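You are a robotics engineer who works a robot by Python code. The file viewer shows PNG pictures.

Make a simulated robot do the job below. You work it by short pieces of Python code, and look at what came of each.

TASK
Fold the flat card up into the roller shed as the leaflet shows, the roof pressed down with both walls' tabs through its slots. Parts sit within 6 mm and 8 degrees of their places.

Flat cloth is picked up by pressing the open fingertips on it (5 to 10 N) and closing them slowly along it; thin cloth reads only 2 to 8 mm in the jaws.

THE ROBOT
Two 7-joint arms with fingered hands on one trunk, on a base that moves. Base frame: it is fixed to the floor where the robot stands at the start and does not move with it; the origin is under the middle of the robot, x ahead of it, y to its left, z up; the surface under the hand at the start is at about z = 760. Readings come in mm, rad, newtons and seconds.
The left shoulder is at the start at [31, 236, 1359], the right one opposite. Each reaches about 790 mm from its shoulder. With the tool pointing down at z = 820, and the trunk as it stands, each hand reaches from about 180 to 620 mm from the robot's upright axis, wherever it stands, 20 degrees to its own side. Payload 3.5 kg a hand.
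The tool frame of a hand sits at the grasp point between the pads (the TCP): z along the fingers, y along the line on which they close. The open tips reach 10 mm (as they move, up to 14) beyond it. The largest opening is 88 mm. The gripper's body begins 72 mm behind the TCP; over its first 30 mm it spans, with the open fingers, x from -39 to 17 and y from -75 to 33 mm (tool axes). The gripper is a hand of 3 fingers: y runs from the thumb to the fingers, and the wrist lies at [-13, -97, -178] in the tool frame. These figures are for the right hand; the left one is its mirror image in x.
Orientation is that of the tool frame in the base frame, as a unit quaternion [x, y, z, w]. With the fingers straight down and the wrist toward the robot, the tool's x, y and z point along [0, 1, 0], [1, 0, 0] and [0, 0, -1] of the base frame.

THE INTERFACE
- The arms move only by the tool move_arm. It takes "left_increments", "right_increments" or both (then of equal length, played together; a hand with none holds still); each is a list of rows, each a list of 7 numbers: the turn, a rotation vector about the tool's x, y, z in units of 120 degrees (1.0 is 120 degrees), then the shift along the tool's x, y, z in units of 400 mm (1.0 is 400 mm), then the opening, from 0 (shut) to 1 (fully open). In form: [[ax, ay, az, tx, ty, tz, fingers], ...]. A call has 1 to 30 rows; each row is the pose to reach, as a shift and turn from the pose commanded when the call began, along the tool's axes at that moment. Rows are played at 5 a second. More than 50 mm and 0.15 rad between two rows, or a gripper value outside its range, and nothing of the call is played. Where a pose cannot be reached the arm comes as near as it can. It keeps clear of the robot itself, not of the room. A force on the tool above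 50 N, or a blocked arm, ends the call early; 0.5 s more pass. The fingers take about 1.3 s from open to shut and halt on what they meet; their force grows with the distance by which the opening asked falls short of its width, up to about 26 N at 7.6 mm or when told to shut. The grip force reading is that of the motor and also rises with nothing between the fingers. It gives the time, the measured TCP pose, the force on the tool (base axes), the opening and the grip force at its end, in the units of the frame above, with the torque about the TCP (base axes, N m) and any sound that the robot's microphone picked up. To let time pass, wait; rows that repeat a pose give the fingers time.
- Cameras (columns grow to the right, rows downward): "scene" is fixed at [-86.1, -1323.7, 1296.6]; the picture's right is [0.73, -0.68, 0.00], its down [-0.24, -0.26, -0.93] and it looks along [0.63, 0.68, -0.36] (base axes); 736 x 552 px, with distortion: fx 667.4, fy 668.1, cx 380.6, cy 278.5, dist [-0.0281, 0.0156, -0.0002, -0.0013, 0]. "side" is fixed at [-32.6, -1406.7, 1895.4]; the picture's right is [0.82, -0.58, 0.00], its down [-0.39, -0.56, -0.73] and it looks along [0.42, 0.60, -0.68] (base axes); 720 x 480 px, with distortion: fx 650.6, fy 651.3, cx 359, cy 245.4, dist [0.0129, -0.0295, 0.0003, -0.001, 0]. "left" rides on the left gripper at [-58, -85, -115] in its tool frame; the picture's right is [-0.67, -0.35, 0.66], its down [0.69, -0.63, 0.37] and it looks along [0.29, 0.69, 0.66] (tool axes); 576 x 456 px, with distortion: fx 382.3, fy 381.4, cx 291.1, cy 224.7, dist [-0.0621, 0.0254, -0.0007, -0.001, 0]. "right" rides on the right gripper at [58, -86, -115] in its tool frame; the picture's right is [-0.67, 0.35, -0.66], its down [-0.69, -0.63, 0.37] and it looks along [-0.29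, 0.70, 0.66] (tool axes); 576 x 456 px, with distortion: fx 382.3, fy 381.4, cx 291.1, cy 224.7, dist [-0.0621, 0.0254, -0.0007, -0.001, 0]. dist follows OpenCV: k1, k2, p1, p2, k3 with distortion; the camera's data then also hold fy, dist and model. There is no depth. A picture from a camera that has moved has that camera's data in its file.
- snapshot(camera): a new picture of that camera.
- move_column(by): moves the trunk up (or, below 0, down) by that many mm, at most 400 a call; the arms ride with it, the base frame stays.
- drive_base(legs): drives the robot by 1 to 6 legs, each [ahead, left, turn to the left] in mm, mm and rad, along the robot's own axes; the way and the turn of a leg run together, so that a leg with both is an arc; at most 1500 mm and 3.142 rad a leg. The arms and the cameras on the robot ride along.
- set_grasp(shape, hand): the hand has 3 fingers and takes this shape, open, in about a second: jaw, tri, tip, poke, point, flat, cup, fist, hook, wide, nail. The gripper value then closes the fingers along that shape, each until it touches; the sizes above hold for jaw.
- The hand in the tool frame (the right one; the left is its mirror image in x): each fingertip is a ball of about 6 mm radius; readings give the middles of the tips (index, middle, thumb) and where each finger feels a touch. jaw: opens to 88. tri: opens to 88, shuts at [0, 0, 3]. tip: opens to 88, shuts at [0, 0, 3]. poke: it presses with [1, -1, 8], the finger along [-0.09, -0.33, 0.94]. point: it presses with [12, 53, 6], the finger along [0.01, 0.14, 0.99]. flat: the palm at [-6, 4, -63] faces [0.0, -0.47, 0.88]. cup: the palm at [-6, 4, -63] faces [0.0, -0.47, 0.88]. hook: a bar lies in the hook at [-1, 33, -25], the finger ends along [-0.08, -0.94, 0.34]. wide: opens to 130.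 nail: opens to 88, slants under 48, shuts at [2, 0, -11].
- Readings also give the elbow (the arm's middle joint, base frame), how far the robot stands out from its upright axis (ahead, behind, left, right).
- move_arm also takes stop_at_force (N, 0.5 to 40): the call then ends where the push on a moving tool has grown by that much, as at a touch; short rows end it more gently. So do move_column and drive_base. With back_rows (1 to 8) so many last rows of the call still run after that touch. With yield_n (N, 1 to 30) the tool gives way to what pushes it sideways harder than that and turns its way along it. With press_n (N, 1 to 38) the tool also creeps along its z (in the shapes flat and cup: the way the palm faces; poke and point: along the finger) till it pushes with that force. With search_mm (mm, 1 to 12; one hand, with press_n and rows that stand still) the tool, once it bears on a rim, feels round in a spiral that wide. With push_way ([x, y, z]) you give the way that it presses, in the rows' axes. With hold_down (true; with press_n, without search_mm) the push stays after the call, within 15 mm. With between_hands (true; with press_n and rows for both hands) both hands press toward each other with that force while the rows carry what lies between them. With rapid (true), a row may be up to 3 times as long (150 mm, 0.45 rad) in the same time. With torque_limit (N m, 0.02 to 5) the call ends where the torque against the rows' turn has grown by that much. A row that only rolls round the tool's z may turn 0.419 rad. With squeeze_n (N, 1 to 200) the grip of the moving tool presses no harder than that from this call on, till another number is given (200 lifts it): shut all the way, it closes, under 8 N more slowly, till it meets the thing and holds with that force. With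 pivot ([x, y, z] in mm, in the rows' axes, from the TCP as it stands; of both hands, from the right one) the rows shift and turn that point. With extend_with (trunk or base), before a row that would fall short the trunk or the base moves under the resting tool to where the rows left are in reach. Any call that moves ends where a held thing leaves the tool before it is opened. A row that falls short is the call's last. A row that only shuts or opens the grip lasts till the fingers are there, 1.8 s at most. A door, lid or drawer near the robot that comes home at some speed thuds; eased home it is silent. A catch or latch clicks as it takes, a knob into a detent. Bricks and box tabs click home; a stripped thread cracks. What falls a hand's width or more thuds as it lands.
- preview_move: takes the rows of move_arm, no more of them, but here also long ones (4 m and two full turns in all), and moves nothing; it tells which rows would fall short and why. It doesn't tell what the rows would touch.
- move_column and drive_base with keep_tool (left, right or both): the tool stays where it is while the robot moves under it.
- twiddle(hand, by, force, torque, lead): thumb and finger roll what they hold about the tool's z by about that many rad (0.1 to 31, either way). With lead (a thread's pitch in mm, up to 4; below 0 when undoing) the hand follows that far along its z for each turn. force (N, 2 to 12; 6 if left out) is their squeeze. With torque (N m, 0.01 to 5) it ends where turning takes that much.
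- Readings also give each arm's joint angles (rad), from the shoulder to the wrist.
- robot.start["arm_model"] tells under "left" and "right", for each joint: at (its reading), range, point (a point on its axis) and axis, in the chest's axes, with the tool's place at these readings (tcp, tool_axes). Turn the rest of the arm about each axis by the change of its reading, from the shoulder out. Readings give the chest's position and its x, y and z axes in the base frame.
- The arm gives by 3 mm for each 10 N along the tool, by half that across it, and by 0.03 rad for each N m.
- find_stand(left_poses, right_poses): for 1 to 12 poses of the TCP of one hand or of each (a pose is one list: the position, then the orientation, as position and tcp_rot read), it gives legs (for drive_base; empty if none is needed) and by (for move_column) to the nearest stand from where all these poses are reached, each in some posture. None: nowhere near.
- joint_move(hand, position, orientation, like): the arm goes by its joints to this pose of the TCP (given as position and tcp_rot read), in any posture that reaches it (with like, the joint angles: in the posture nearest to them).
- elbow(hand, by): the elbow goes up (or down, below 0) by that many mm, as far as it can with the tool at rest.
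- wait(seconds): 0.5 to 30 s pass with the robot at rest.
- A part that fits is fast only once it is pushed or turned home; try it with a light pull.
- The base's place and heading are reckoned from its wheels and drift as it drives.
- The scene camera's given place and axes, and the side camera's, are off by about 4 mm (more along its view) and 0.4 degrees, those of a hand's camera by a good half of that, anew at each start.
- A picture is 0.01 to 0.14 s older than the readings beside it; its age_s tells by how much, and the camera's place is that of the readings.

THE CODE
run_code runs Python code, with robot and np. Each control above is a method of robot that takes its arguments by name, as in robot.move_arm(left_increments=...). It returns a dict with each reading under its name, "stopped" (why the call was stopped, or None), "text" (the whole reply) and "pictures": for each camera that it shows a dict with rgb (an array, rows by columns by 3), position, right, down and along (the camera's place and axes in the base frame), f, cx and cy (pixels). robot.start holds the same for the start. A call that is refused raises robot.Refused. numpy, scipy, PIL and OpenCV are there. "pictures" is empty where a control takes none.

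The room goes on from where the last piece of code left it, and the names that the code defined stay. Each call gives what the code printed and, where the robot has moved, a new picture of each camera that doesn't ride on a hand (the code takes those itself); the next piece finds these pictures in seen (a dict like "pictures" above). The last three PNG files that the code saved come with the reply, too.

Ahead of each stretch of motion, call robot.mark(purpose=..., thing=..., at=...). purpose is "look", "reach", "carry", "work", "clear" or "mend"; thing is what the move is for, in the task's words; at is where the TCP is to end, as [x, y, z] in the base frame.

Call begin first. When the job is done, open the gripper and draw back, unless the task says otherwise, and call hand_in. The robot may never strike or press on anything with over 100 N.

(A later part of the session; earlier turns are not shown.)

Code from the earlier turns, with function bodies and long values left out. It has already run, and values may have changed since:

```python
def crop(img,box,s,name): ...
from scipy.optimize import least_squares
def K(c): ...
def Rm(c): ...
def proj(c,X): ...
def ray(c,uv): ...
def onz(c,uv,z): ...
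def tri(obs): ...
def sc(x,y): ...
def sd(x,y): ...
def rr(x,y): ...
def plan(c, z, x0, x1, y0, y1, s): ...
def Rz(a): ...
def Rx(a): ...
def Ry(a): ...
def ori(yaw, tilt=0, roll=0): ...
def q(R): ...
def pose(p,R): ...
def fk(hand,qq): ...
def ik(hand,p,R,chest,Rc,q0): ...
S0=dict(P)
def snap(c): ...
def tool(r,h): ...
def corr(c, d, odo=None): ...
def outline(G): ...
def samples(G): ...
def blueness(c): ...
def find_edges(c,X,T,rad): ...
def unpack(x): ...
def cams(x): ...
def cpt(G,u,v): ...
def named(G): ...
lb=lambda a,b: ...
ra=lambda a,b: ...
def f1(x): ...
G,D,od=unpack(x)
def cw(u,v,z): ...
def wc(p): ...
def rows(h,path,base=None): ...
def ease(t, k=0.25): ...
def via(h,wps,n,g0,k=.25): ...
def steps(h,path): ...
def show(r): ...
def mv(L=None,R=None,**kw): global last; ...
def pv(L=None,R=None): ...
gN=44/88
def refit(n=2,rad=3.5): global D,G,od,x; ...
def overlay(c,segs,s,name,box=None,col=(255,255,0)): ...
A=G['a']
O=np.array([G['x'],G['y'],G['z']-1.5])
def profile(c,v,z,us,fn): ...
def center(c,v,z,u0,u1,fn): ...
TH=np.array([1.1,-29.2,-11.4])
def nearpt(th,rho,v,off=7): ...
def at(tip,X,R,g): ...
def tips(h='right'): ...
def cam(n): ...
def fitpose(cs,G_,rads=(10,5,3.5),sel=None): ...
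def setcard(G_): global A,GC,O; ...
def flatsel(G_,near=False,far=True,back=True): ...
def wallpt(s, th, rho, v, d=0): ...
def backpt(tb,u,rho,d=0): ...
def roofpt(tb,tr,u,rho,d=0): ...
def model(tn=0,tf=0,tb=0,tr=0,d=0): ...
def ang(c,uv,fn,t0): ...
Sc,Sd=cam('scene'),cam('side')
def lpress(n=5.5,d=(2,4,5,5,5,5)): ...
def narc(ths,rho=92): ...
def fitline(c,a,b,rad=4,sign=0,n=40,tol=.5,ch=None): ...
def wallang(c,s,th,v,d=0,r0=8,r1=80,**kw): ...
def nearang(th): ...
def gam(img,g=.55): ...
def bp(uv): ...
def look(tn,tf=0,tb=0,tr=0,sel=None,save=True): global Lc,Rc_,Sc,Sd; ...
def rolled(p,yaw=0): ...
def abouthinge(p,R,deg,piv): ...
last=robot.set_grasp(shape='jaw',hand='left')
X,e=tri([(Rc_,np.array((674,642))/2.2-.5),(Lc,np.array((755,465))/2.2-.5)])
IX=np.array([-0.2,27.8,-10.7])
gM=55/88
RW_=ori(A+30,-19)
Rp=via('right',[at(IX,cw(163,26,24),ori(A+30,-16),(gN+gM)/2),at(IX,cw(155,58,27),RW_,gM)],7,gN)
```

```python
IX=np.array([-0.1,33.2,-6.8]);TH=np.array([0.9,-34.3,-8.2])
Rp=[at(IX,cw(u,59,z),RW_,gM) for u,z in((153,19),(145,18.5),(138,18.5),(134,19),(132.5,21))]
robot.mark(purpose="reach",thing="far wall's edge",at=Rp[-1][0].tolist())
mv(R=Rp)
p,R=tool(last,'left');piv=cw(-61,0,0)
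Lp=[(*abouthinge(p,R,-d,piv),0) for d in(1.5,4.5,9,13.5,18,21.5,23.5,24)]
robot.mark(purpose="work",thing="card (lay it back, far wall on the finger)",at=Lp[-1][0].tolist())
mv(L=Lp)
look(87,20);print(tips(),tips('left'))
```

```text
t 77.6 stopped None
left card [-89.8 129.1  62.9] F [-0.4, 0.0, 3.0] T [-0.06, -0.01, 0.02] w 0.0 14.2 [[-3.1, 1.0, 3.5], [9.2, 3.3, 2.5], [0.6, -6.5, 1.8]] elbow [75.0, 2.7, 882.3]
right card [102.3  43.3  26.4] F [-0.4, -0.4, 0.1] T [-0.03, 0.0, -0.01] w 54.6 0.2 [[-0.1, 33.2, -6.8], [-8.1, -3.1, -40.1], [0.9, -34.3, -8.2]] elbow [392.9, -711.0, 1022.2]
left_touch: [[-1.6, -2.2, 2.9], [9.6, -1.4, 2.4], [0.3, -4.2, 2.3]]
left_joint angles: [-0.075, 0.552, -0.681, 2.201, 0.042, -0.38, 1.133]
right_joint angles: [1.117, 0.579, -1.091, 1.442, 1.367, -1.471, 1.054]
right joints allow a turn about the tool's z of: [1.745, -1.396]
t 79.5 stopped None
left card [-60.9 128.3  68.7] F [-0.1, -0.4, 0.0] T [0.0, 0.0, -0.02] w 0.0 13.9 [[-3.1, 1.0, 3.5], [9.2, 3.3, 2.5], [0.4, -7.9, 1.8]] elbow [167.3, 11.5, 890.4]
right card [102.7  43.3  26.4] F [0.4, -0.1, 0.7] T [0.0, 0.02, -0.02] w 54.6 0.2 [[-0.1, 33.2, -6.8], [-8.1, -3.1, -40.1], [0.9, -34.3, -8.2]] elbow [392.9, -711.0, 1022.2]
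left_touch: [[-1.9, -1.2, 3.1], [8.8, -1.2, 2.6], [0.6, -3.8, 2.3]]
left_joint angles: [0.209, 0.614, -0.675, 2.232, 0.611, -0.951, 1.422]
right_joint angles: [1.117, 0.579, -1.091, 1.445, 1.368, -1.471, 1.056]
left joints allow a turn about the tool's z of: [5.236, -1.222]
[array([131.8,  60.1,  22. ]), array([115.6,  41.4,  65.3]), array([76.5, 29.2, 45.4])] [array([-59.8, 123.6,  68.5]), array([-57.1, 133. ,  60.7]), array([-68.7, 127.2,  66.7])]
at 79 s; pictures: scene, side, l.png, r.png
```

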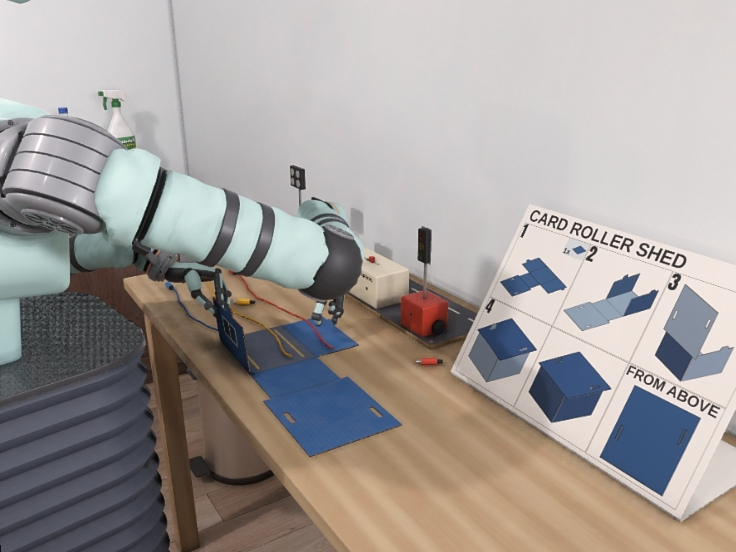

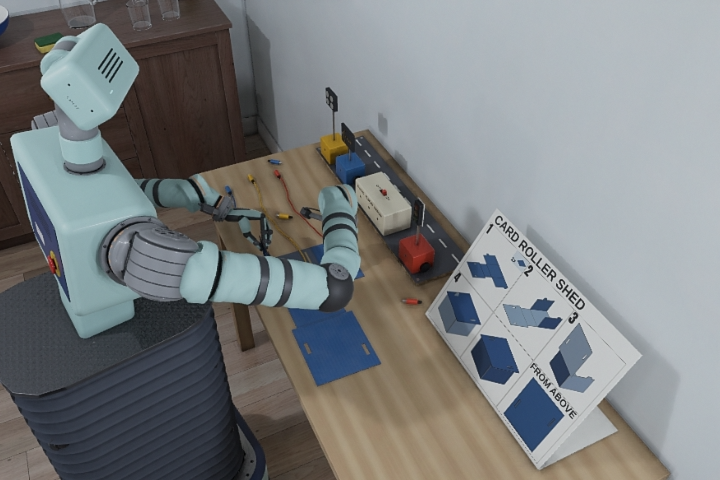

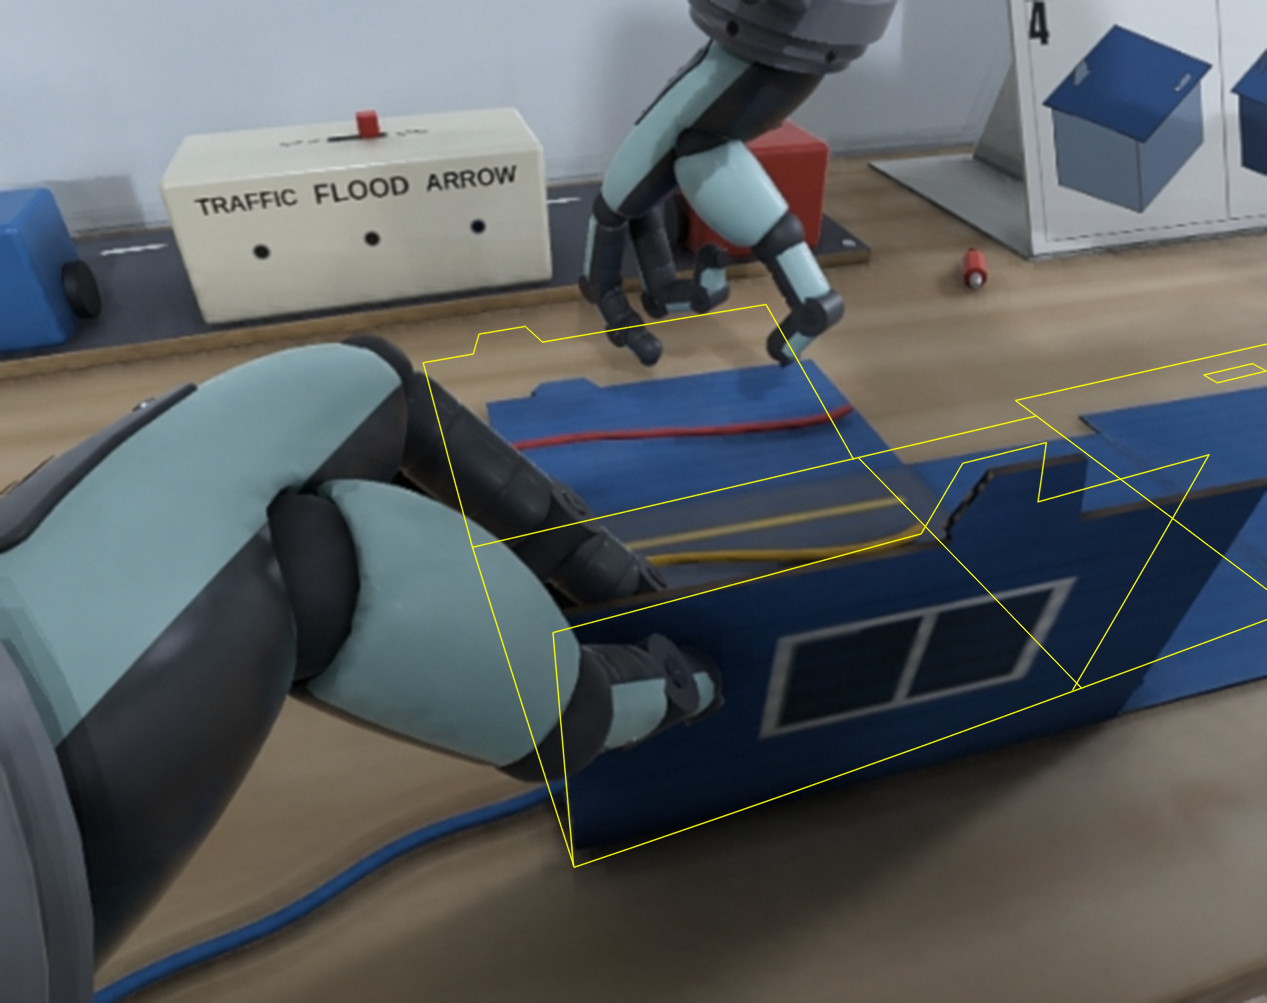

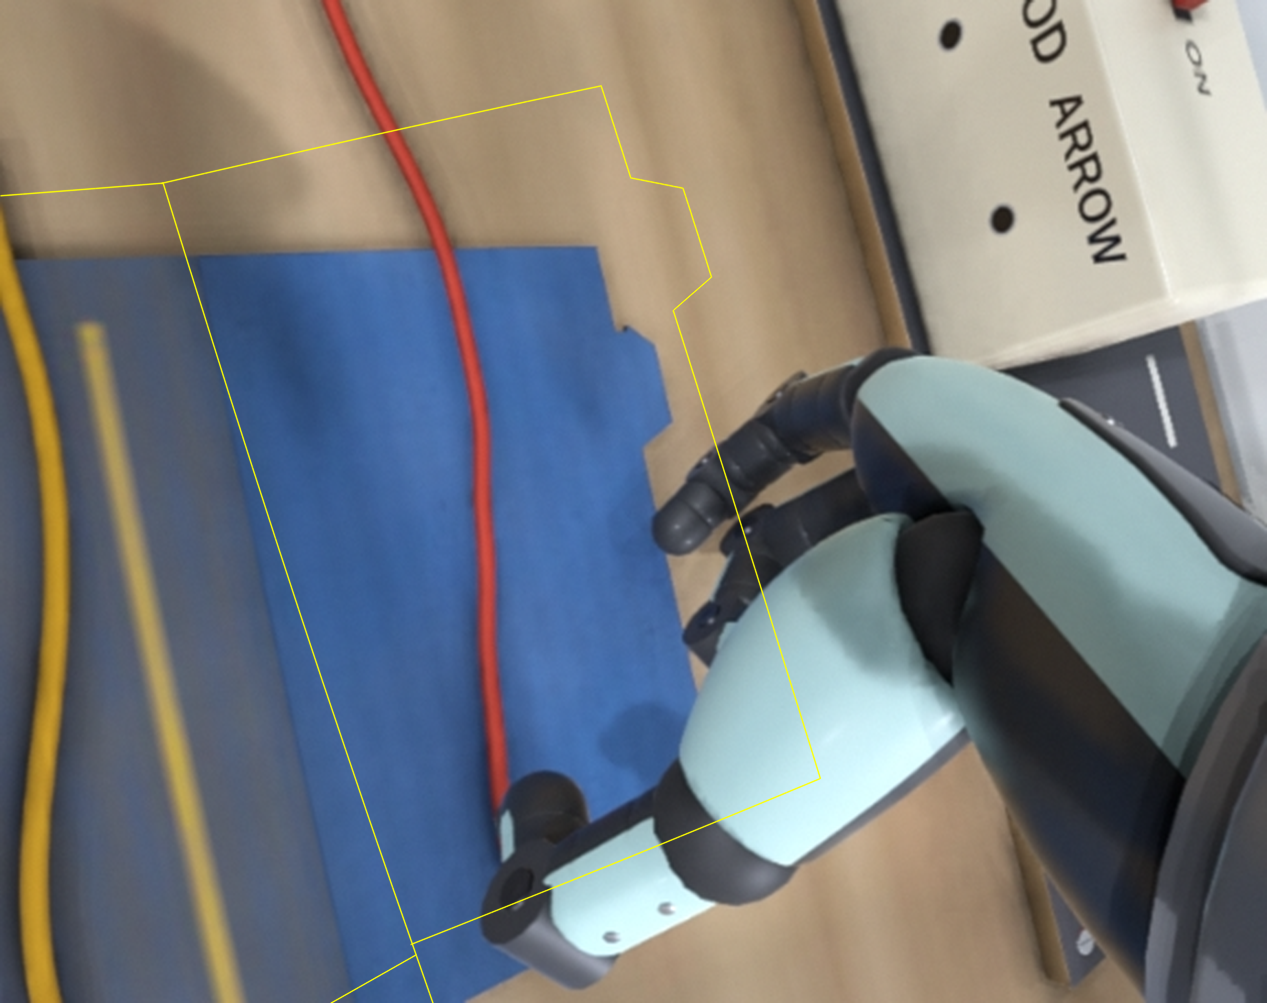

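```python
Pq=[(Rc_,np.array((597,246))/2.2-.5,(GC['W']+GC['H'],GC['L'])),(Sc,np.array((401.5,425.)),(GC['RW'],-GC['Hb']-GC['RL'])),(Sc,np.array((309.,457.)),(-GC['RW'],-GC['Hb']-GC['RL']))]
s=least_squares(lambda y:np.concatenate([proj(c,cpt({**GC,'x':y[0],'y':y[1],'a':y[2]},*uv))[0]-px for c,px,uv in Pq]),[GC['x'],GC['y'],GC['a']])
setcard({**GC,'x':s.x[0],'y':s.x[1],'a':s.x[2]})
look(87,0,sel=flatsel(GC));print(tips(),tips('left'))
p,R=tool(last,'left');print(np.round(Rz(A).T@R,2).tolist())
# table edge
TE=onz(S0['scene'],[(175,349),(215,391),(300,497)],O[2]);print(TE)
CS0=corr(S0['scene'],D['scene'],od)
overlay(Sc,model(87)+[(np.array([379.,-264,759.6]),np.array([280.,-840,759.6]))],4,'a.png',(130,250,450,500))
```

```text
[185, 132] [470.24, -495.03, -11.79] 0.07
[184, 129] [470.24, -495.05, -11.78] 0.03
[184, 130] [470.24, -495.06, -11.78] 0.03
[array([137.3,  81.4,  22. ]), array([123.2,  61. ,  65.3]), array([85.6, 44.8, 45.4])] [array([-59.9, 124.5,  68.5]), array([-58.2, 134.1,  60.7]), array([-69.1, 127.1,  66.7])]
[[-0.04, 0.99, 0.13], [0.7, 0.12, -0.7], [-0.71, 0.07, -0.7]]
[[ 363.6 -306.   759.6]
 [ 342.3 -481.7  759.6]
 [ 290.5 -774.   759.6]]
at 79 s; pictures: l.png, r.png, a.png
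```

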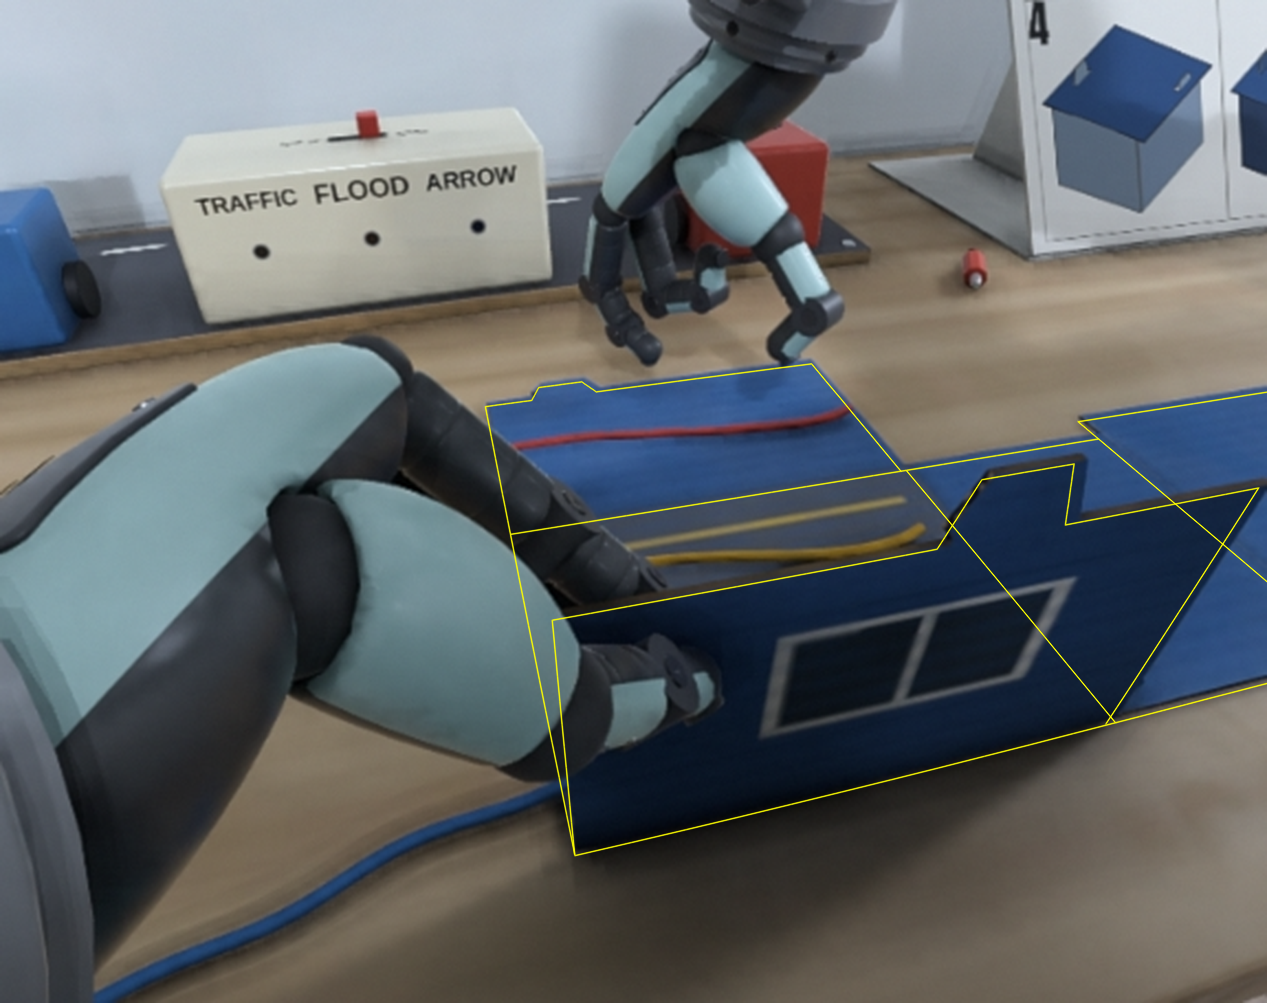

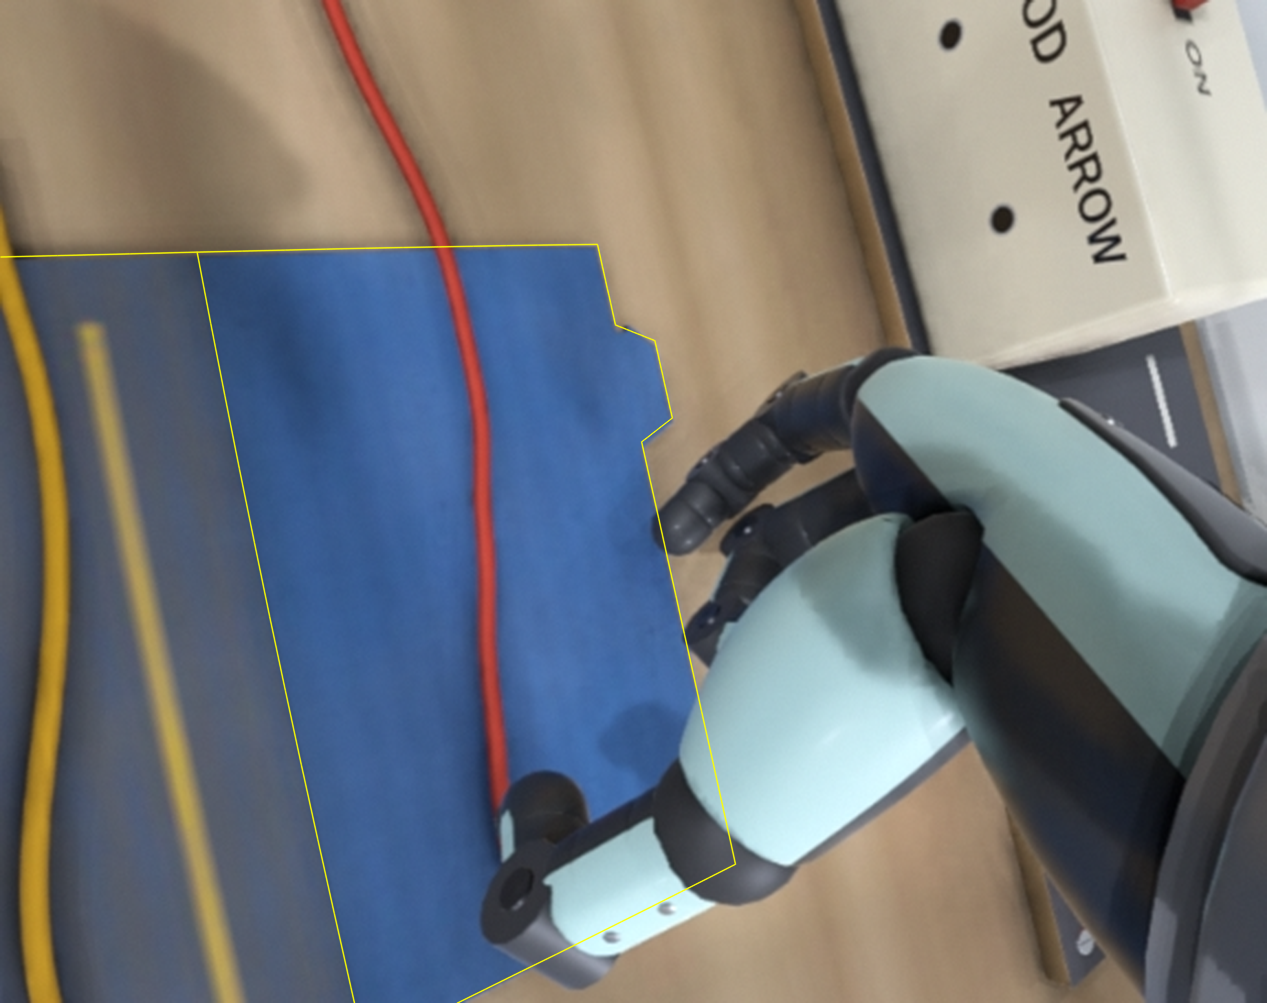

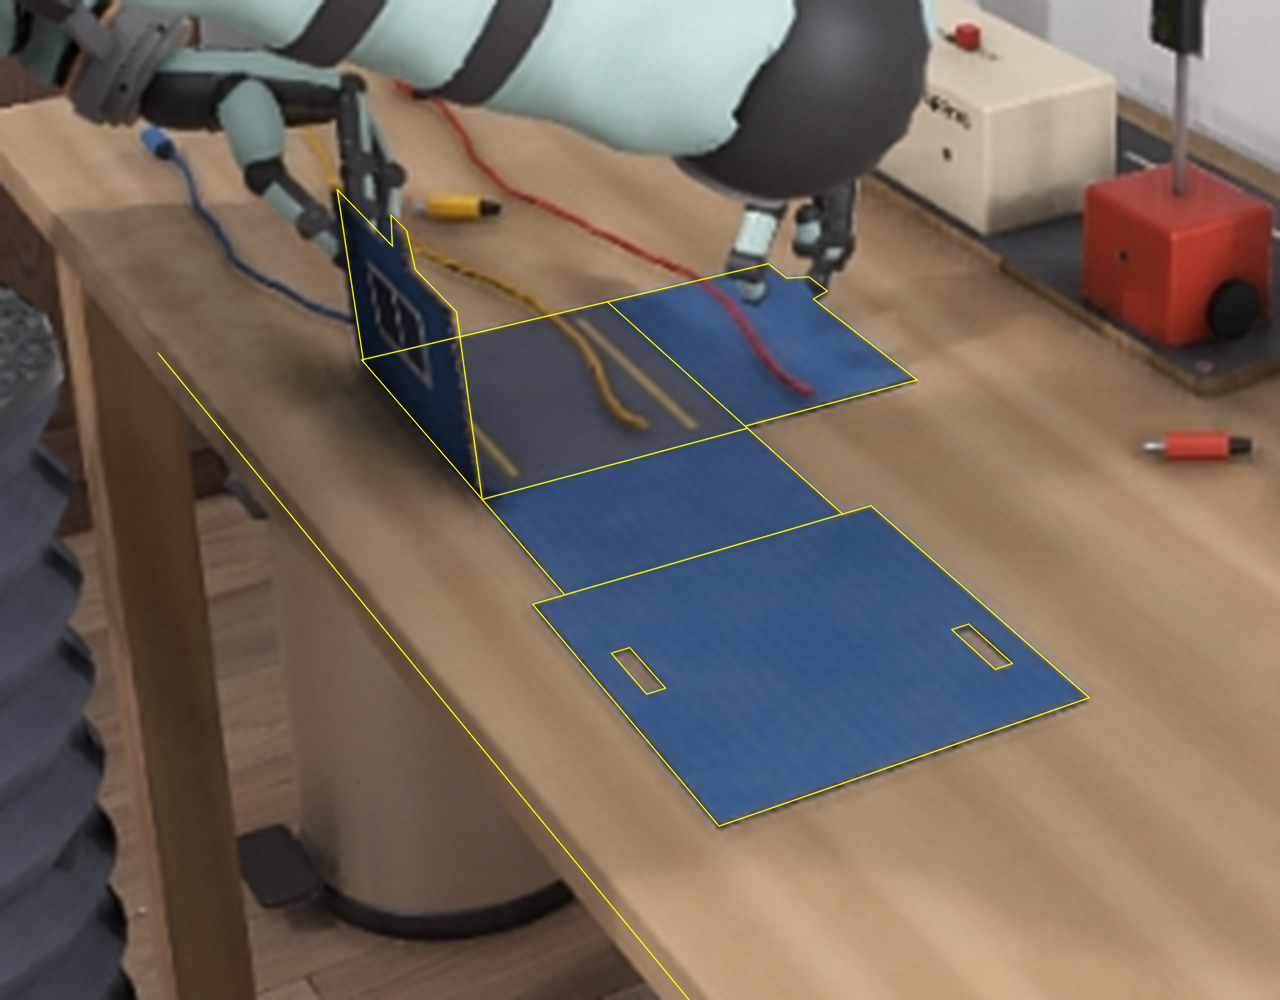

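```python
RW_=ori(A+10,-30);JI=np.array([5.,49,2.5])
Rp=via('right',[at(JI,cw(172,66,30),RW_,gM)],7,gM)
for p,R,g in Rp[::2]:print(wc(p+R@TH),wc(p+R@IX),wc(p+R@[-13,-97,-178]))
p,R=tool(last,'left');piv=cw(-61,0,0)
LpT=[(*abouthinge(p,R,d,piv),0) for d in(1.5,4.5,9,13.5,18,22,24.5,25.5)]
pv(R=Rp);pv(L=LpT)
robot.mark(purpose="mend",thing="far wall's edge",at=Rp[-1][0].tolist())
mv(R=Rp)
last=robot.set_grasp(shape='jaw',hand='right')
gJ=46/88;JI=np.array([5.,29,3])
Rp=via('right',[at(JI,cw(162,66,11),RW_,gJ)],8,1.0)
robot.mark(purpose="mend",thing="card (tip it to raise the far wall)",at=LpT[-1][0].tolist())
mv(LpT,Rp)
look(62,0);print(tips(),tips('left'))
crop(Sc['rgb'],(290,270,390,360),10,'a.png')
```

```text
[86.5 45.1 47.4] [138.9  80.2  23.3] [ 93.4  32.  228.3]
[93.4 47.  59.9] [149.   72.8  31.7] [109.5  36.9 240.4]
[101.8  49.1  73.4] [158.9  64.3  40.8] [128.4  40.7 252.8]
[106.9  50.4  80.9] [164.   59.4  46. ] [139.5  42.  259.3]
[7.297, 0.094]
every row is in reach
right fingertips at the last pose, as now bent (base frame): [[643.0, -470.0, 806.0], [628.0, -478.0, 853.0], [586.0, -468.0, 841.0]]
[5.397, 0.079]
every row is in reach
left fingertips at the last pose, as now bent (base frame): [[408.0, -354.0, 822.0], [415.0, -346.0, 815.0], [402.0, -350.0, 815.0]]
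t 81.1 stopped None
left card [-61.5 129.3  68.6] F [0.4, 0.4, -0.1] T [0.04, 0.0, -0.01] w 0.0 13.7 [[-3.1, 1.0, 3.5], [9.2, 3.3, 2.5], [0.4, -7.9, 1.8]] elbow [167.3, 11.5, 890.4]
right card [133.4  53.3  56. ] F [0.3, -0.7, -0.4] T [0.01, -0.02, 0.05] w 54.6 0.0 [[-0.1, 33.2, -6.8], [-8.1, -3.1, -40.1], [0.9, -34.3, -8.2]] elbow [412.6, -684.1, 1051.1]
left_touch: [[-2.3, -1.7, 3.3], [9.3, -1.1, 3.1], [-0.3, -4.3, 1.4]]
left_joint angles: [0.208, 0.614, -0.675, 2.234, 0.609, -0.951, 1.422]
right_joint angles: [1.25, 0.527, -1.084, 1.213, 1.641, -1.721, 1.449]
right joints allow a turn about the tool's z of: [1.047, -1.396]
t 84.2 stopped None
left card [-91.2 130.1  61.5] F [0.5, 0.1, 1.8] T [0.02, -0.04, 0.01] w 0.0 14.6 [[-4.1, 0.8, 3.7], [8.4, 1.7, 3.7], [-1.1, -7.0, 1.4]] elbow [70.2, 1.1, 884.4]
right card [140.7  57.8  29.8] F [0.0, 0.4, 0.0] T [0.0, 0.01, 0.01] w 43.9 0.0 [[5.4, 26.9, 2.7], [-8.6, 29.1, 3.5], [0.0, -26.7, 1.2]] elbow [411.2, -668.7, 1039.8]
left_touch: [[-3.8, -1.7, 3.7], [8.6, -1.3, 2.8], [-0.9, -4.5, 2.1]]
left_joint angles: [-0.093, 0.559, -0.663, 2.173, 0.061, -0.274, 1.079]
right_joint angles: [1.225, 0.468, -1.089, 1.107, 1.576, -1.648, 1.368]
left joints allow a turn about the tool's z of: [4.363, -0.873]
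right joints allow a turn about the tool's z of: [0.873, -1.222]
[array([161.3,  66.9,  13.9]), array([165.2,  53.4,  12.2]), array([117.4,  53.7,  42.2])] [array([-90.1, 124.7,  62.4]), array([-85.9, 133.6,  54.7]), array([-97. , 127.5,  58. ])]
at 84 s; pictures: scene, side, l.png, r.png, a.png
```

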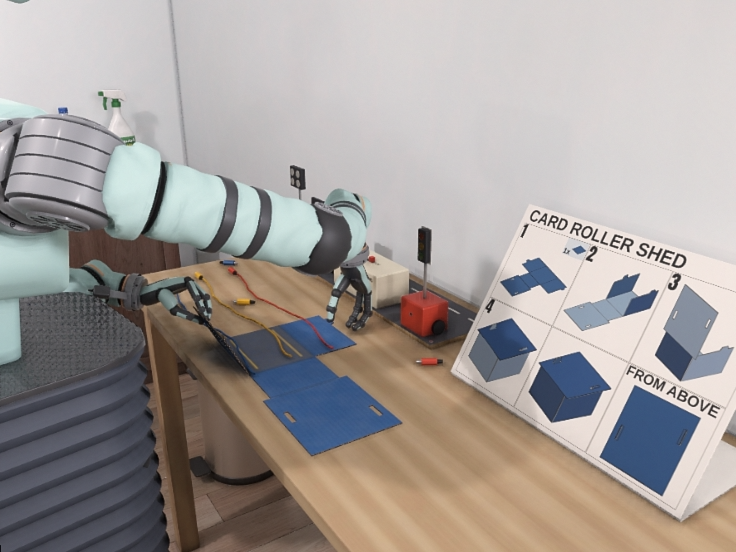

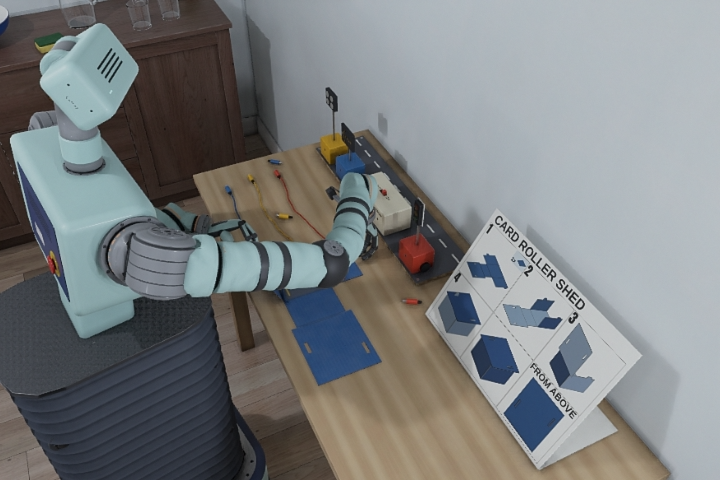

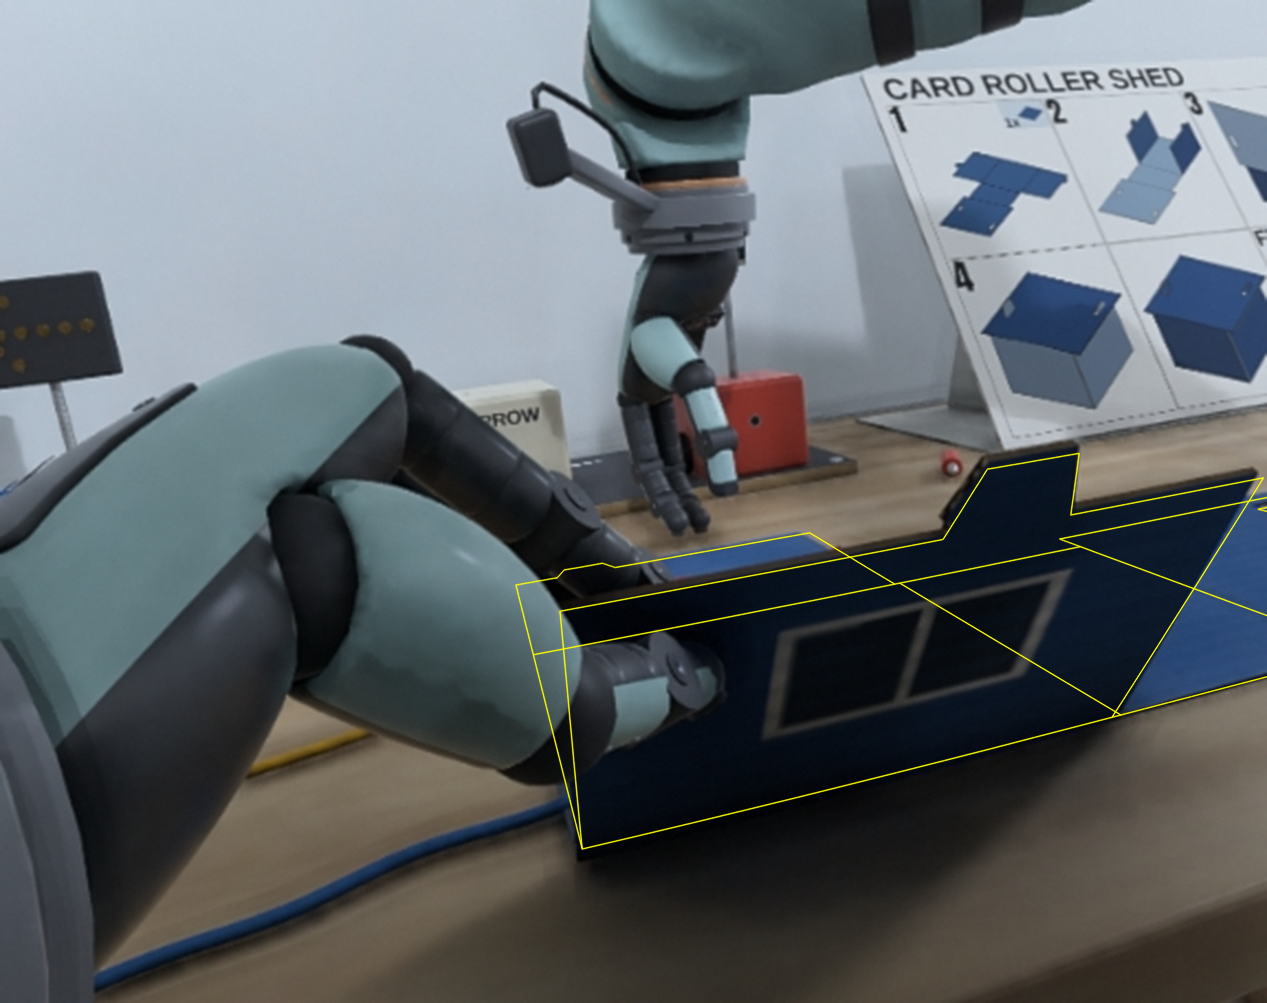

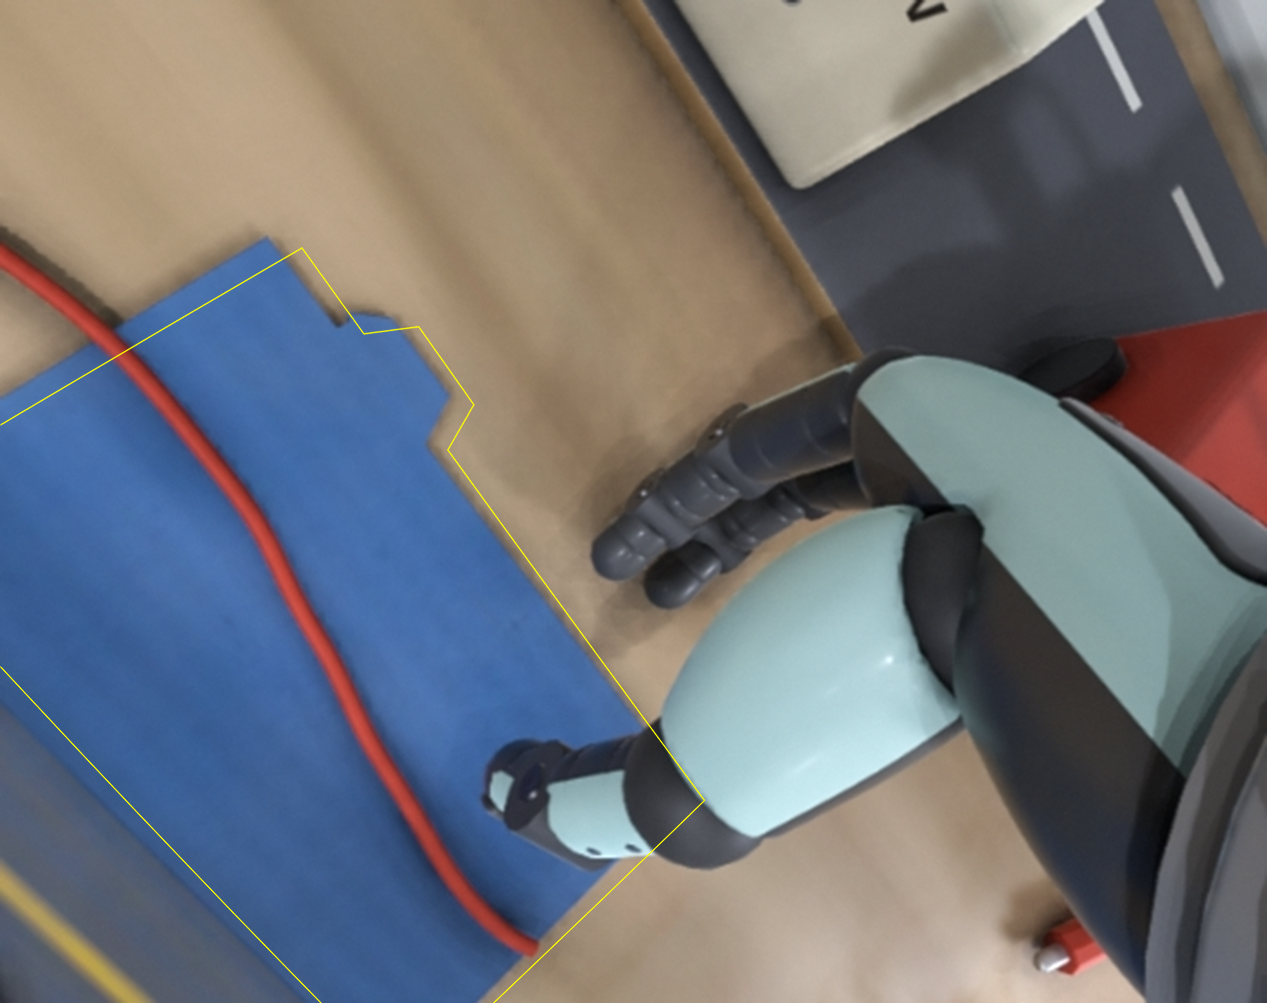

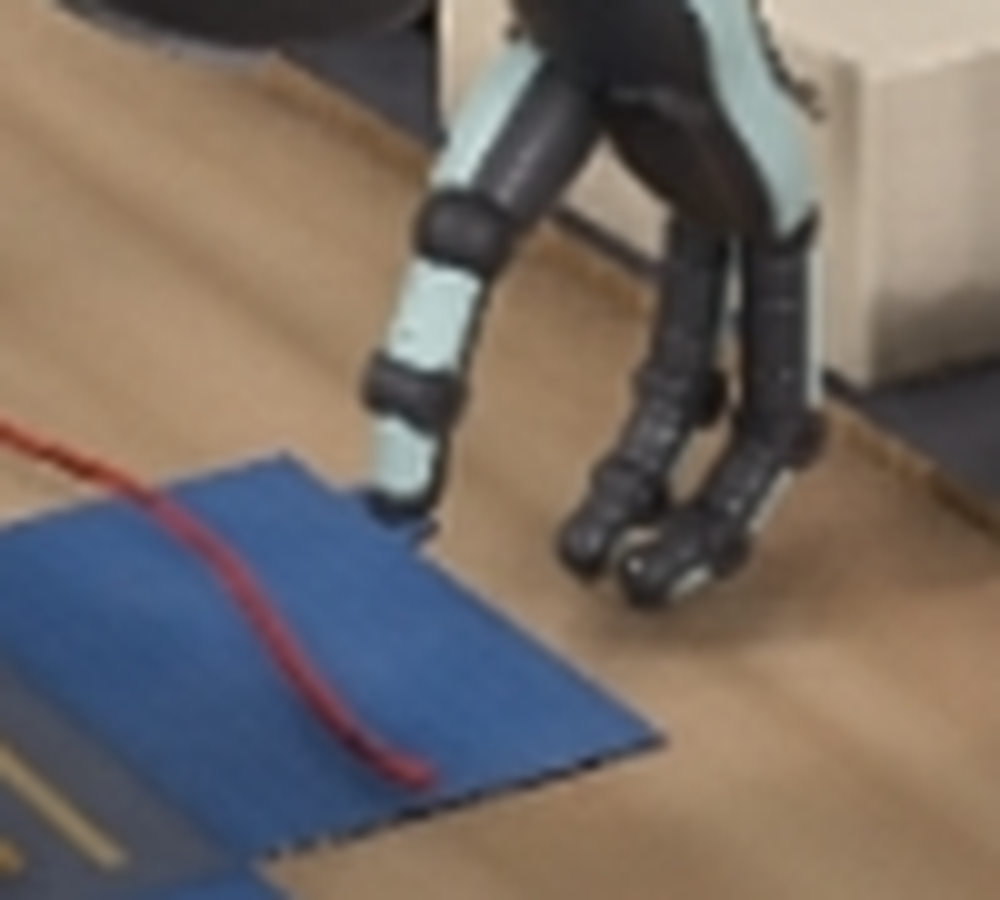

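```python
look(62,0,sel=flatsel(GC),save=False)
p,R=tool(last,'left');piv=cw(-61,0,0)
Lp=[]
for d,dz in((1,1),(3,2),(6,3),(8.5,3.5),(10,3.5),(10,3.5),(10,3.5)):
    a,b=abouthinge(p,R,d,piv);Lp.append((a+[0,0,dz],b,0))
pv(L=Lp)
robot.mark(purpose="mend",thing="card (tip it to raise the far wall)",at=Lp[-1][0].tolist())
mv(L=Lp)
look(52,0);print(tips(),tips('left'))
crop(Sc['rgb'],(180,270,420,470),5,'a.png')
```

```text
[191, 151] [469.02, -492.62, -10.73] 0.06
[185, 147] [468.94, -492.61, -10.7] 0.02
[186, 147] [468.9, -492.6, -10.69] 0.02
[3.164, 0.052]
every row is in reach
left fingertips at the last pose, as now bent (base frame): [[398.0, -353.0, 821.0], [405.0, -345.0, 814.0], [392.0, -350.0, 815.0]]
t 85.7 stopped None
left card [-97.4 130.   60.1] F [-0.2, 0.2, -0.1] T [0.03, -0.02, 0.02] w 0.0 13.8 [[-3.9, 2.6, 2.7], [8.4, 1.7, 3.7], [-1.1, -7.7, 1.3]] elbow [44.9, -12.0, 880.9]
right card [144.   52.7  30.2] F [0.4, 0.3, -0.1] T [0.01, -0.02, 0.0] w 45.6 0.1 [[5.3, 29.5, 3.4], [-8.6, 29.1, 3.5], [0.4, -29.9, 2.0]] elbow [411.2, -668.7, 1039.8]
left_mean force: [-0.03, 0.03, 0.56]
left_touch: [[-3.8, -1.1, 2.6], [8.1, -2.1, 2.0], [-0.8, -2.9, 2.0]]
left_joint angles: [-0.18, 0.508, -0.635, 2.098, -0.103, 0.024, 0.932]
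right_mean force: [-0.25, 0.2, -0.21]
right_joint angles: [1.227, 0.469, -1.089, 1.107, 1.576, -1.648, 1.367]
left joints allow a turn about the tool's z of: [4.014, -0.873]
[array([166.7,  61.6,  12.4]), array([168.4,  47.9,  12.6]), array([117.4,  49. ,  43.6])] [array([-95.6, 125.6,  62.7]), array([-90.9, 133.4,  54.3]), array([-103.1,  127.5,   55.3])]
at 86 s; pictures: scene, side, l.png, r.png, a.png
```

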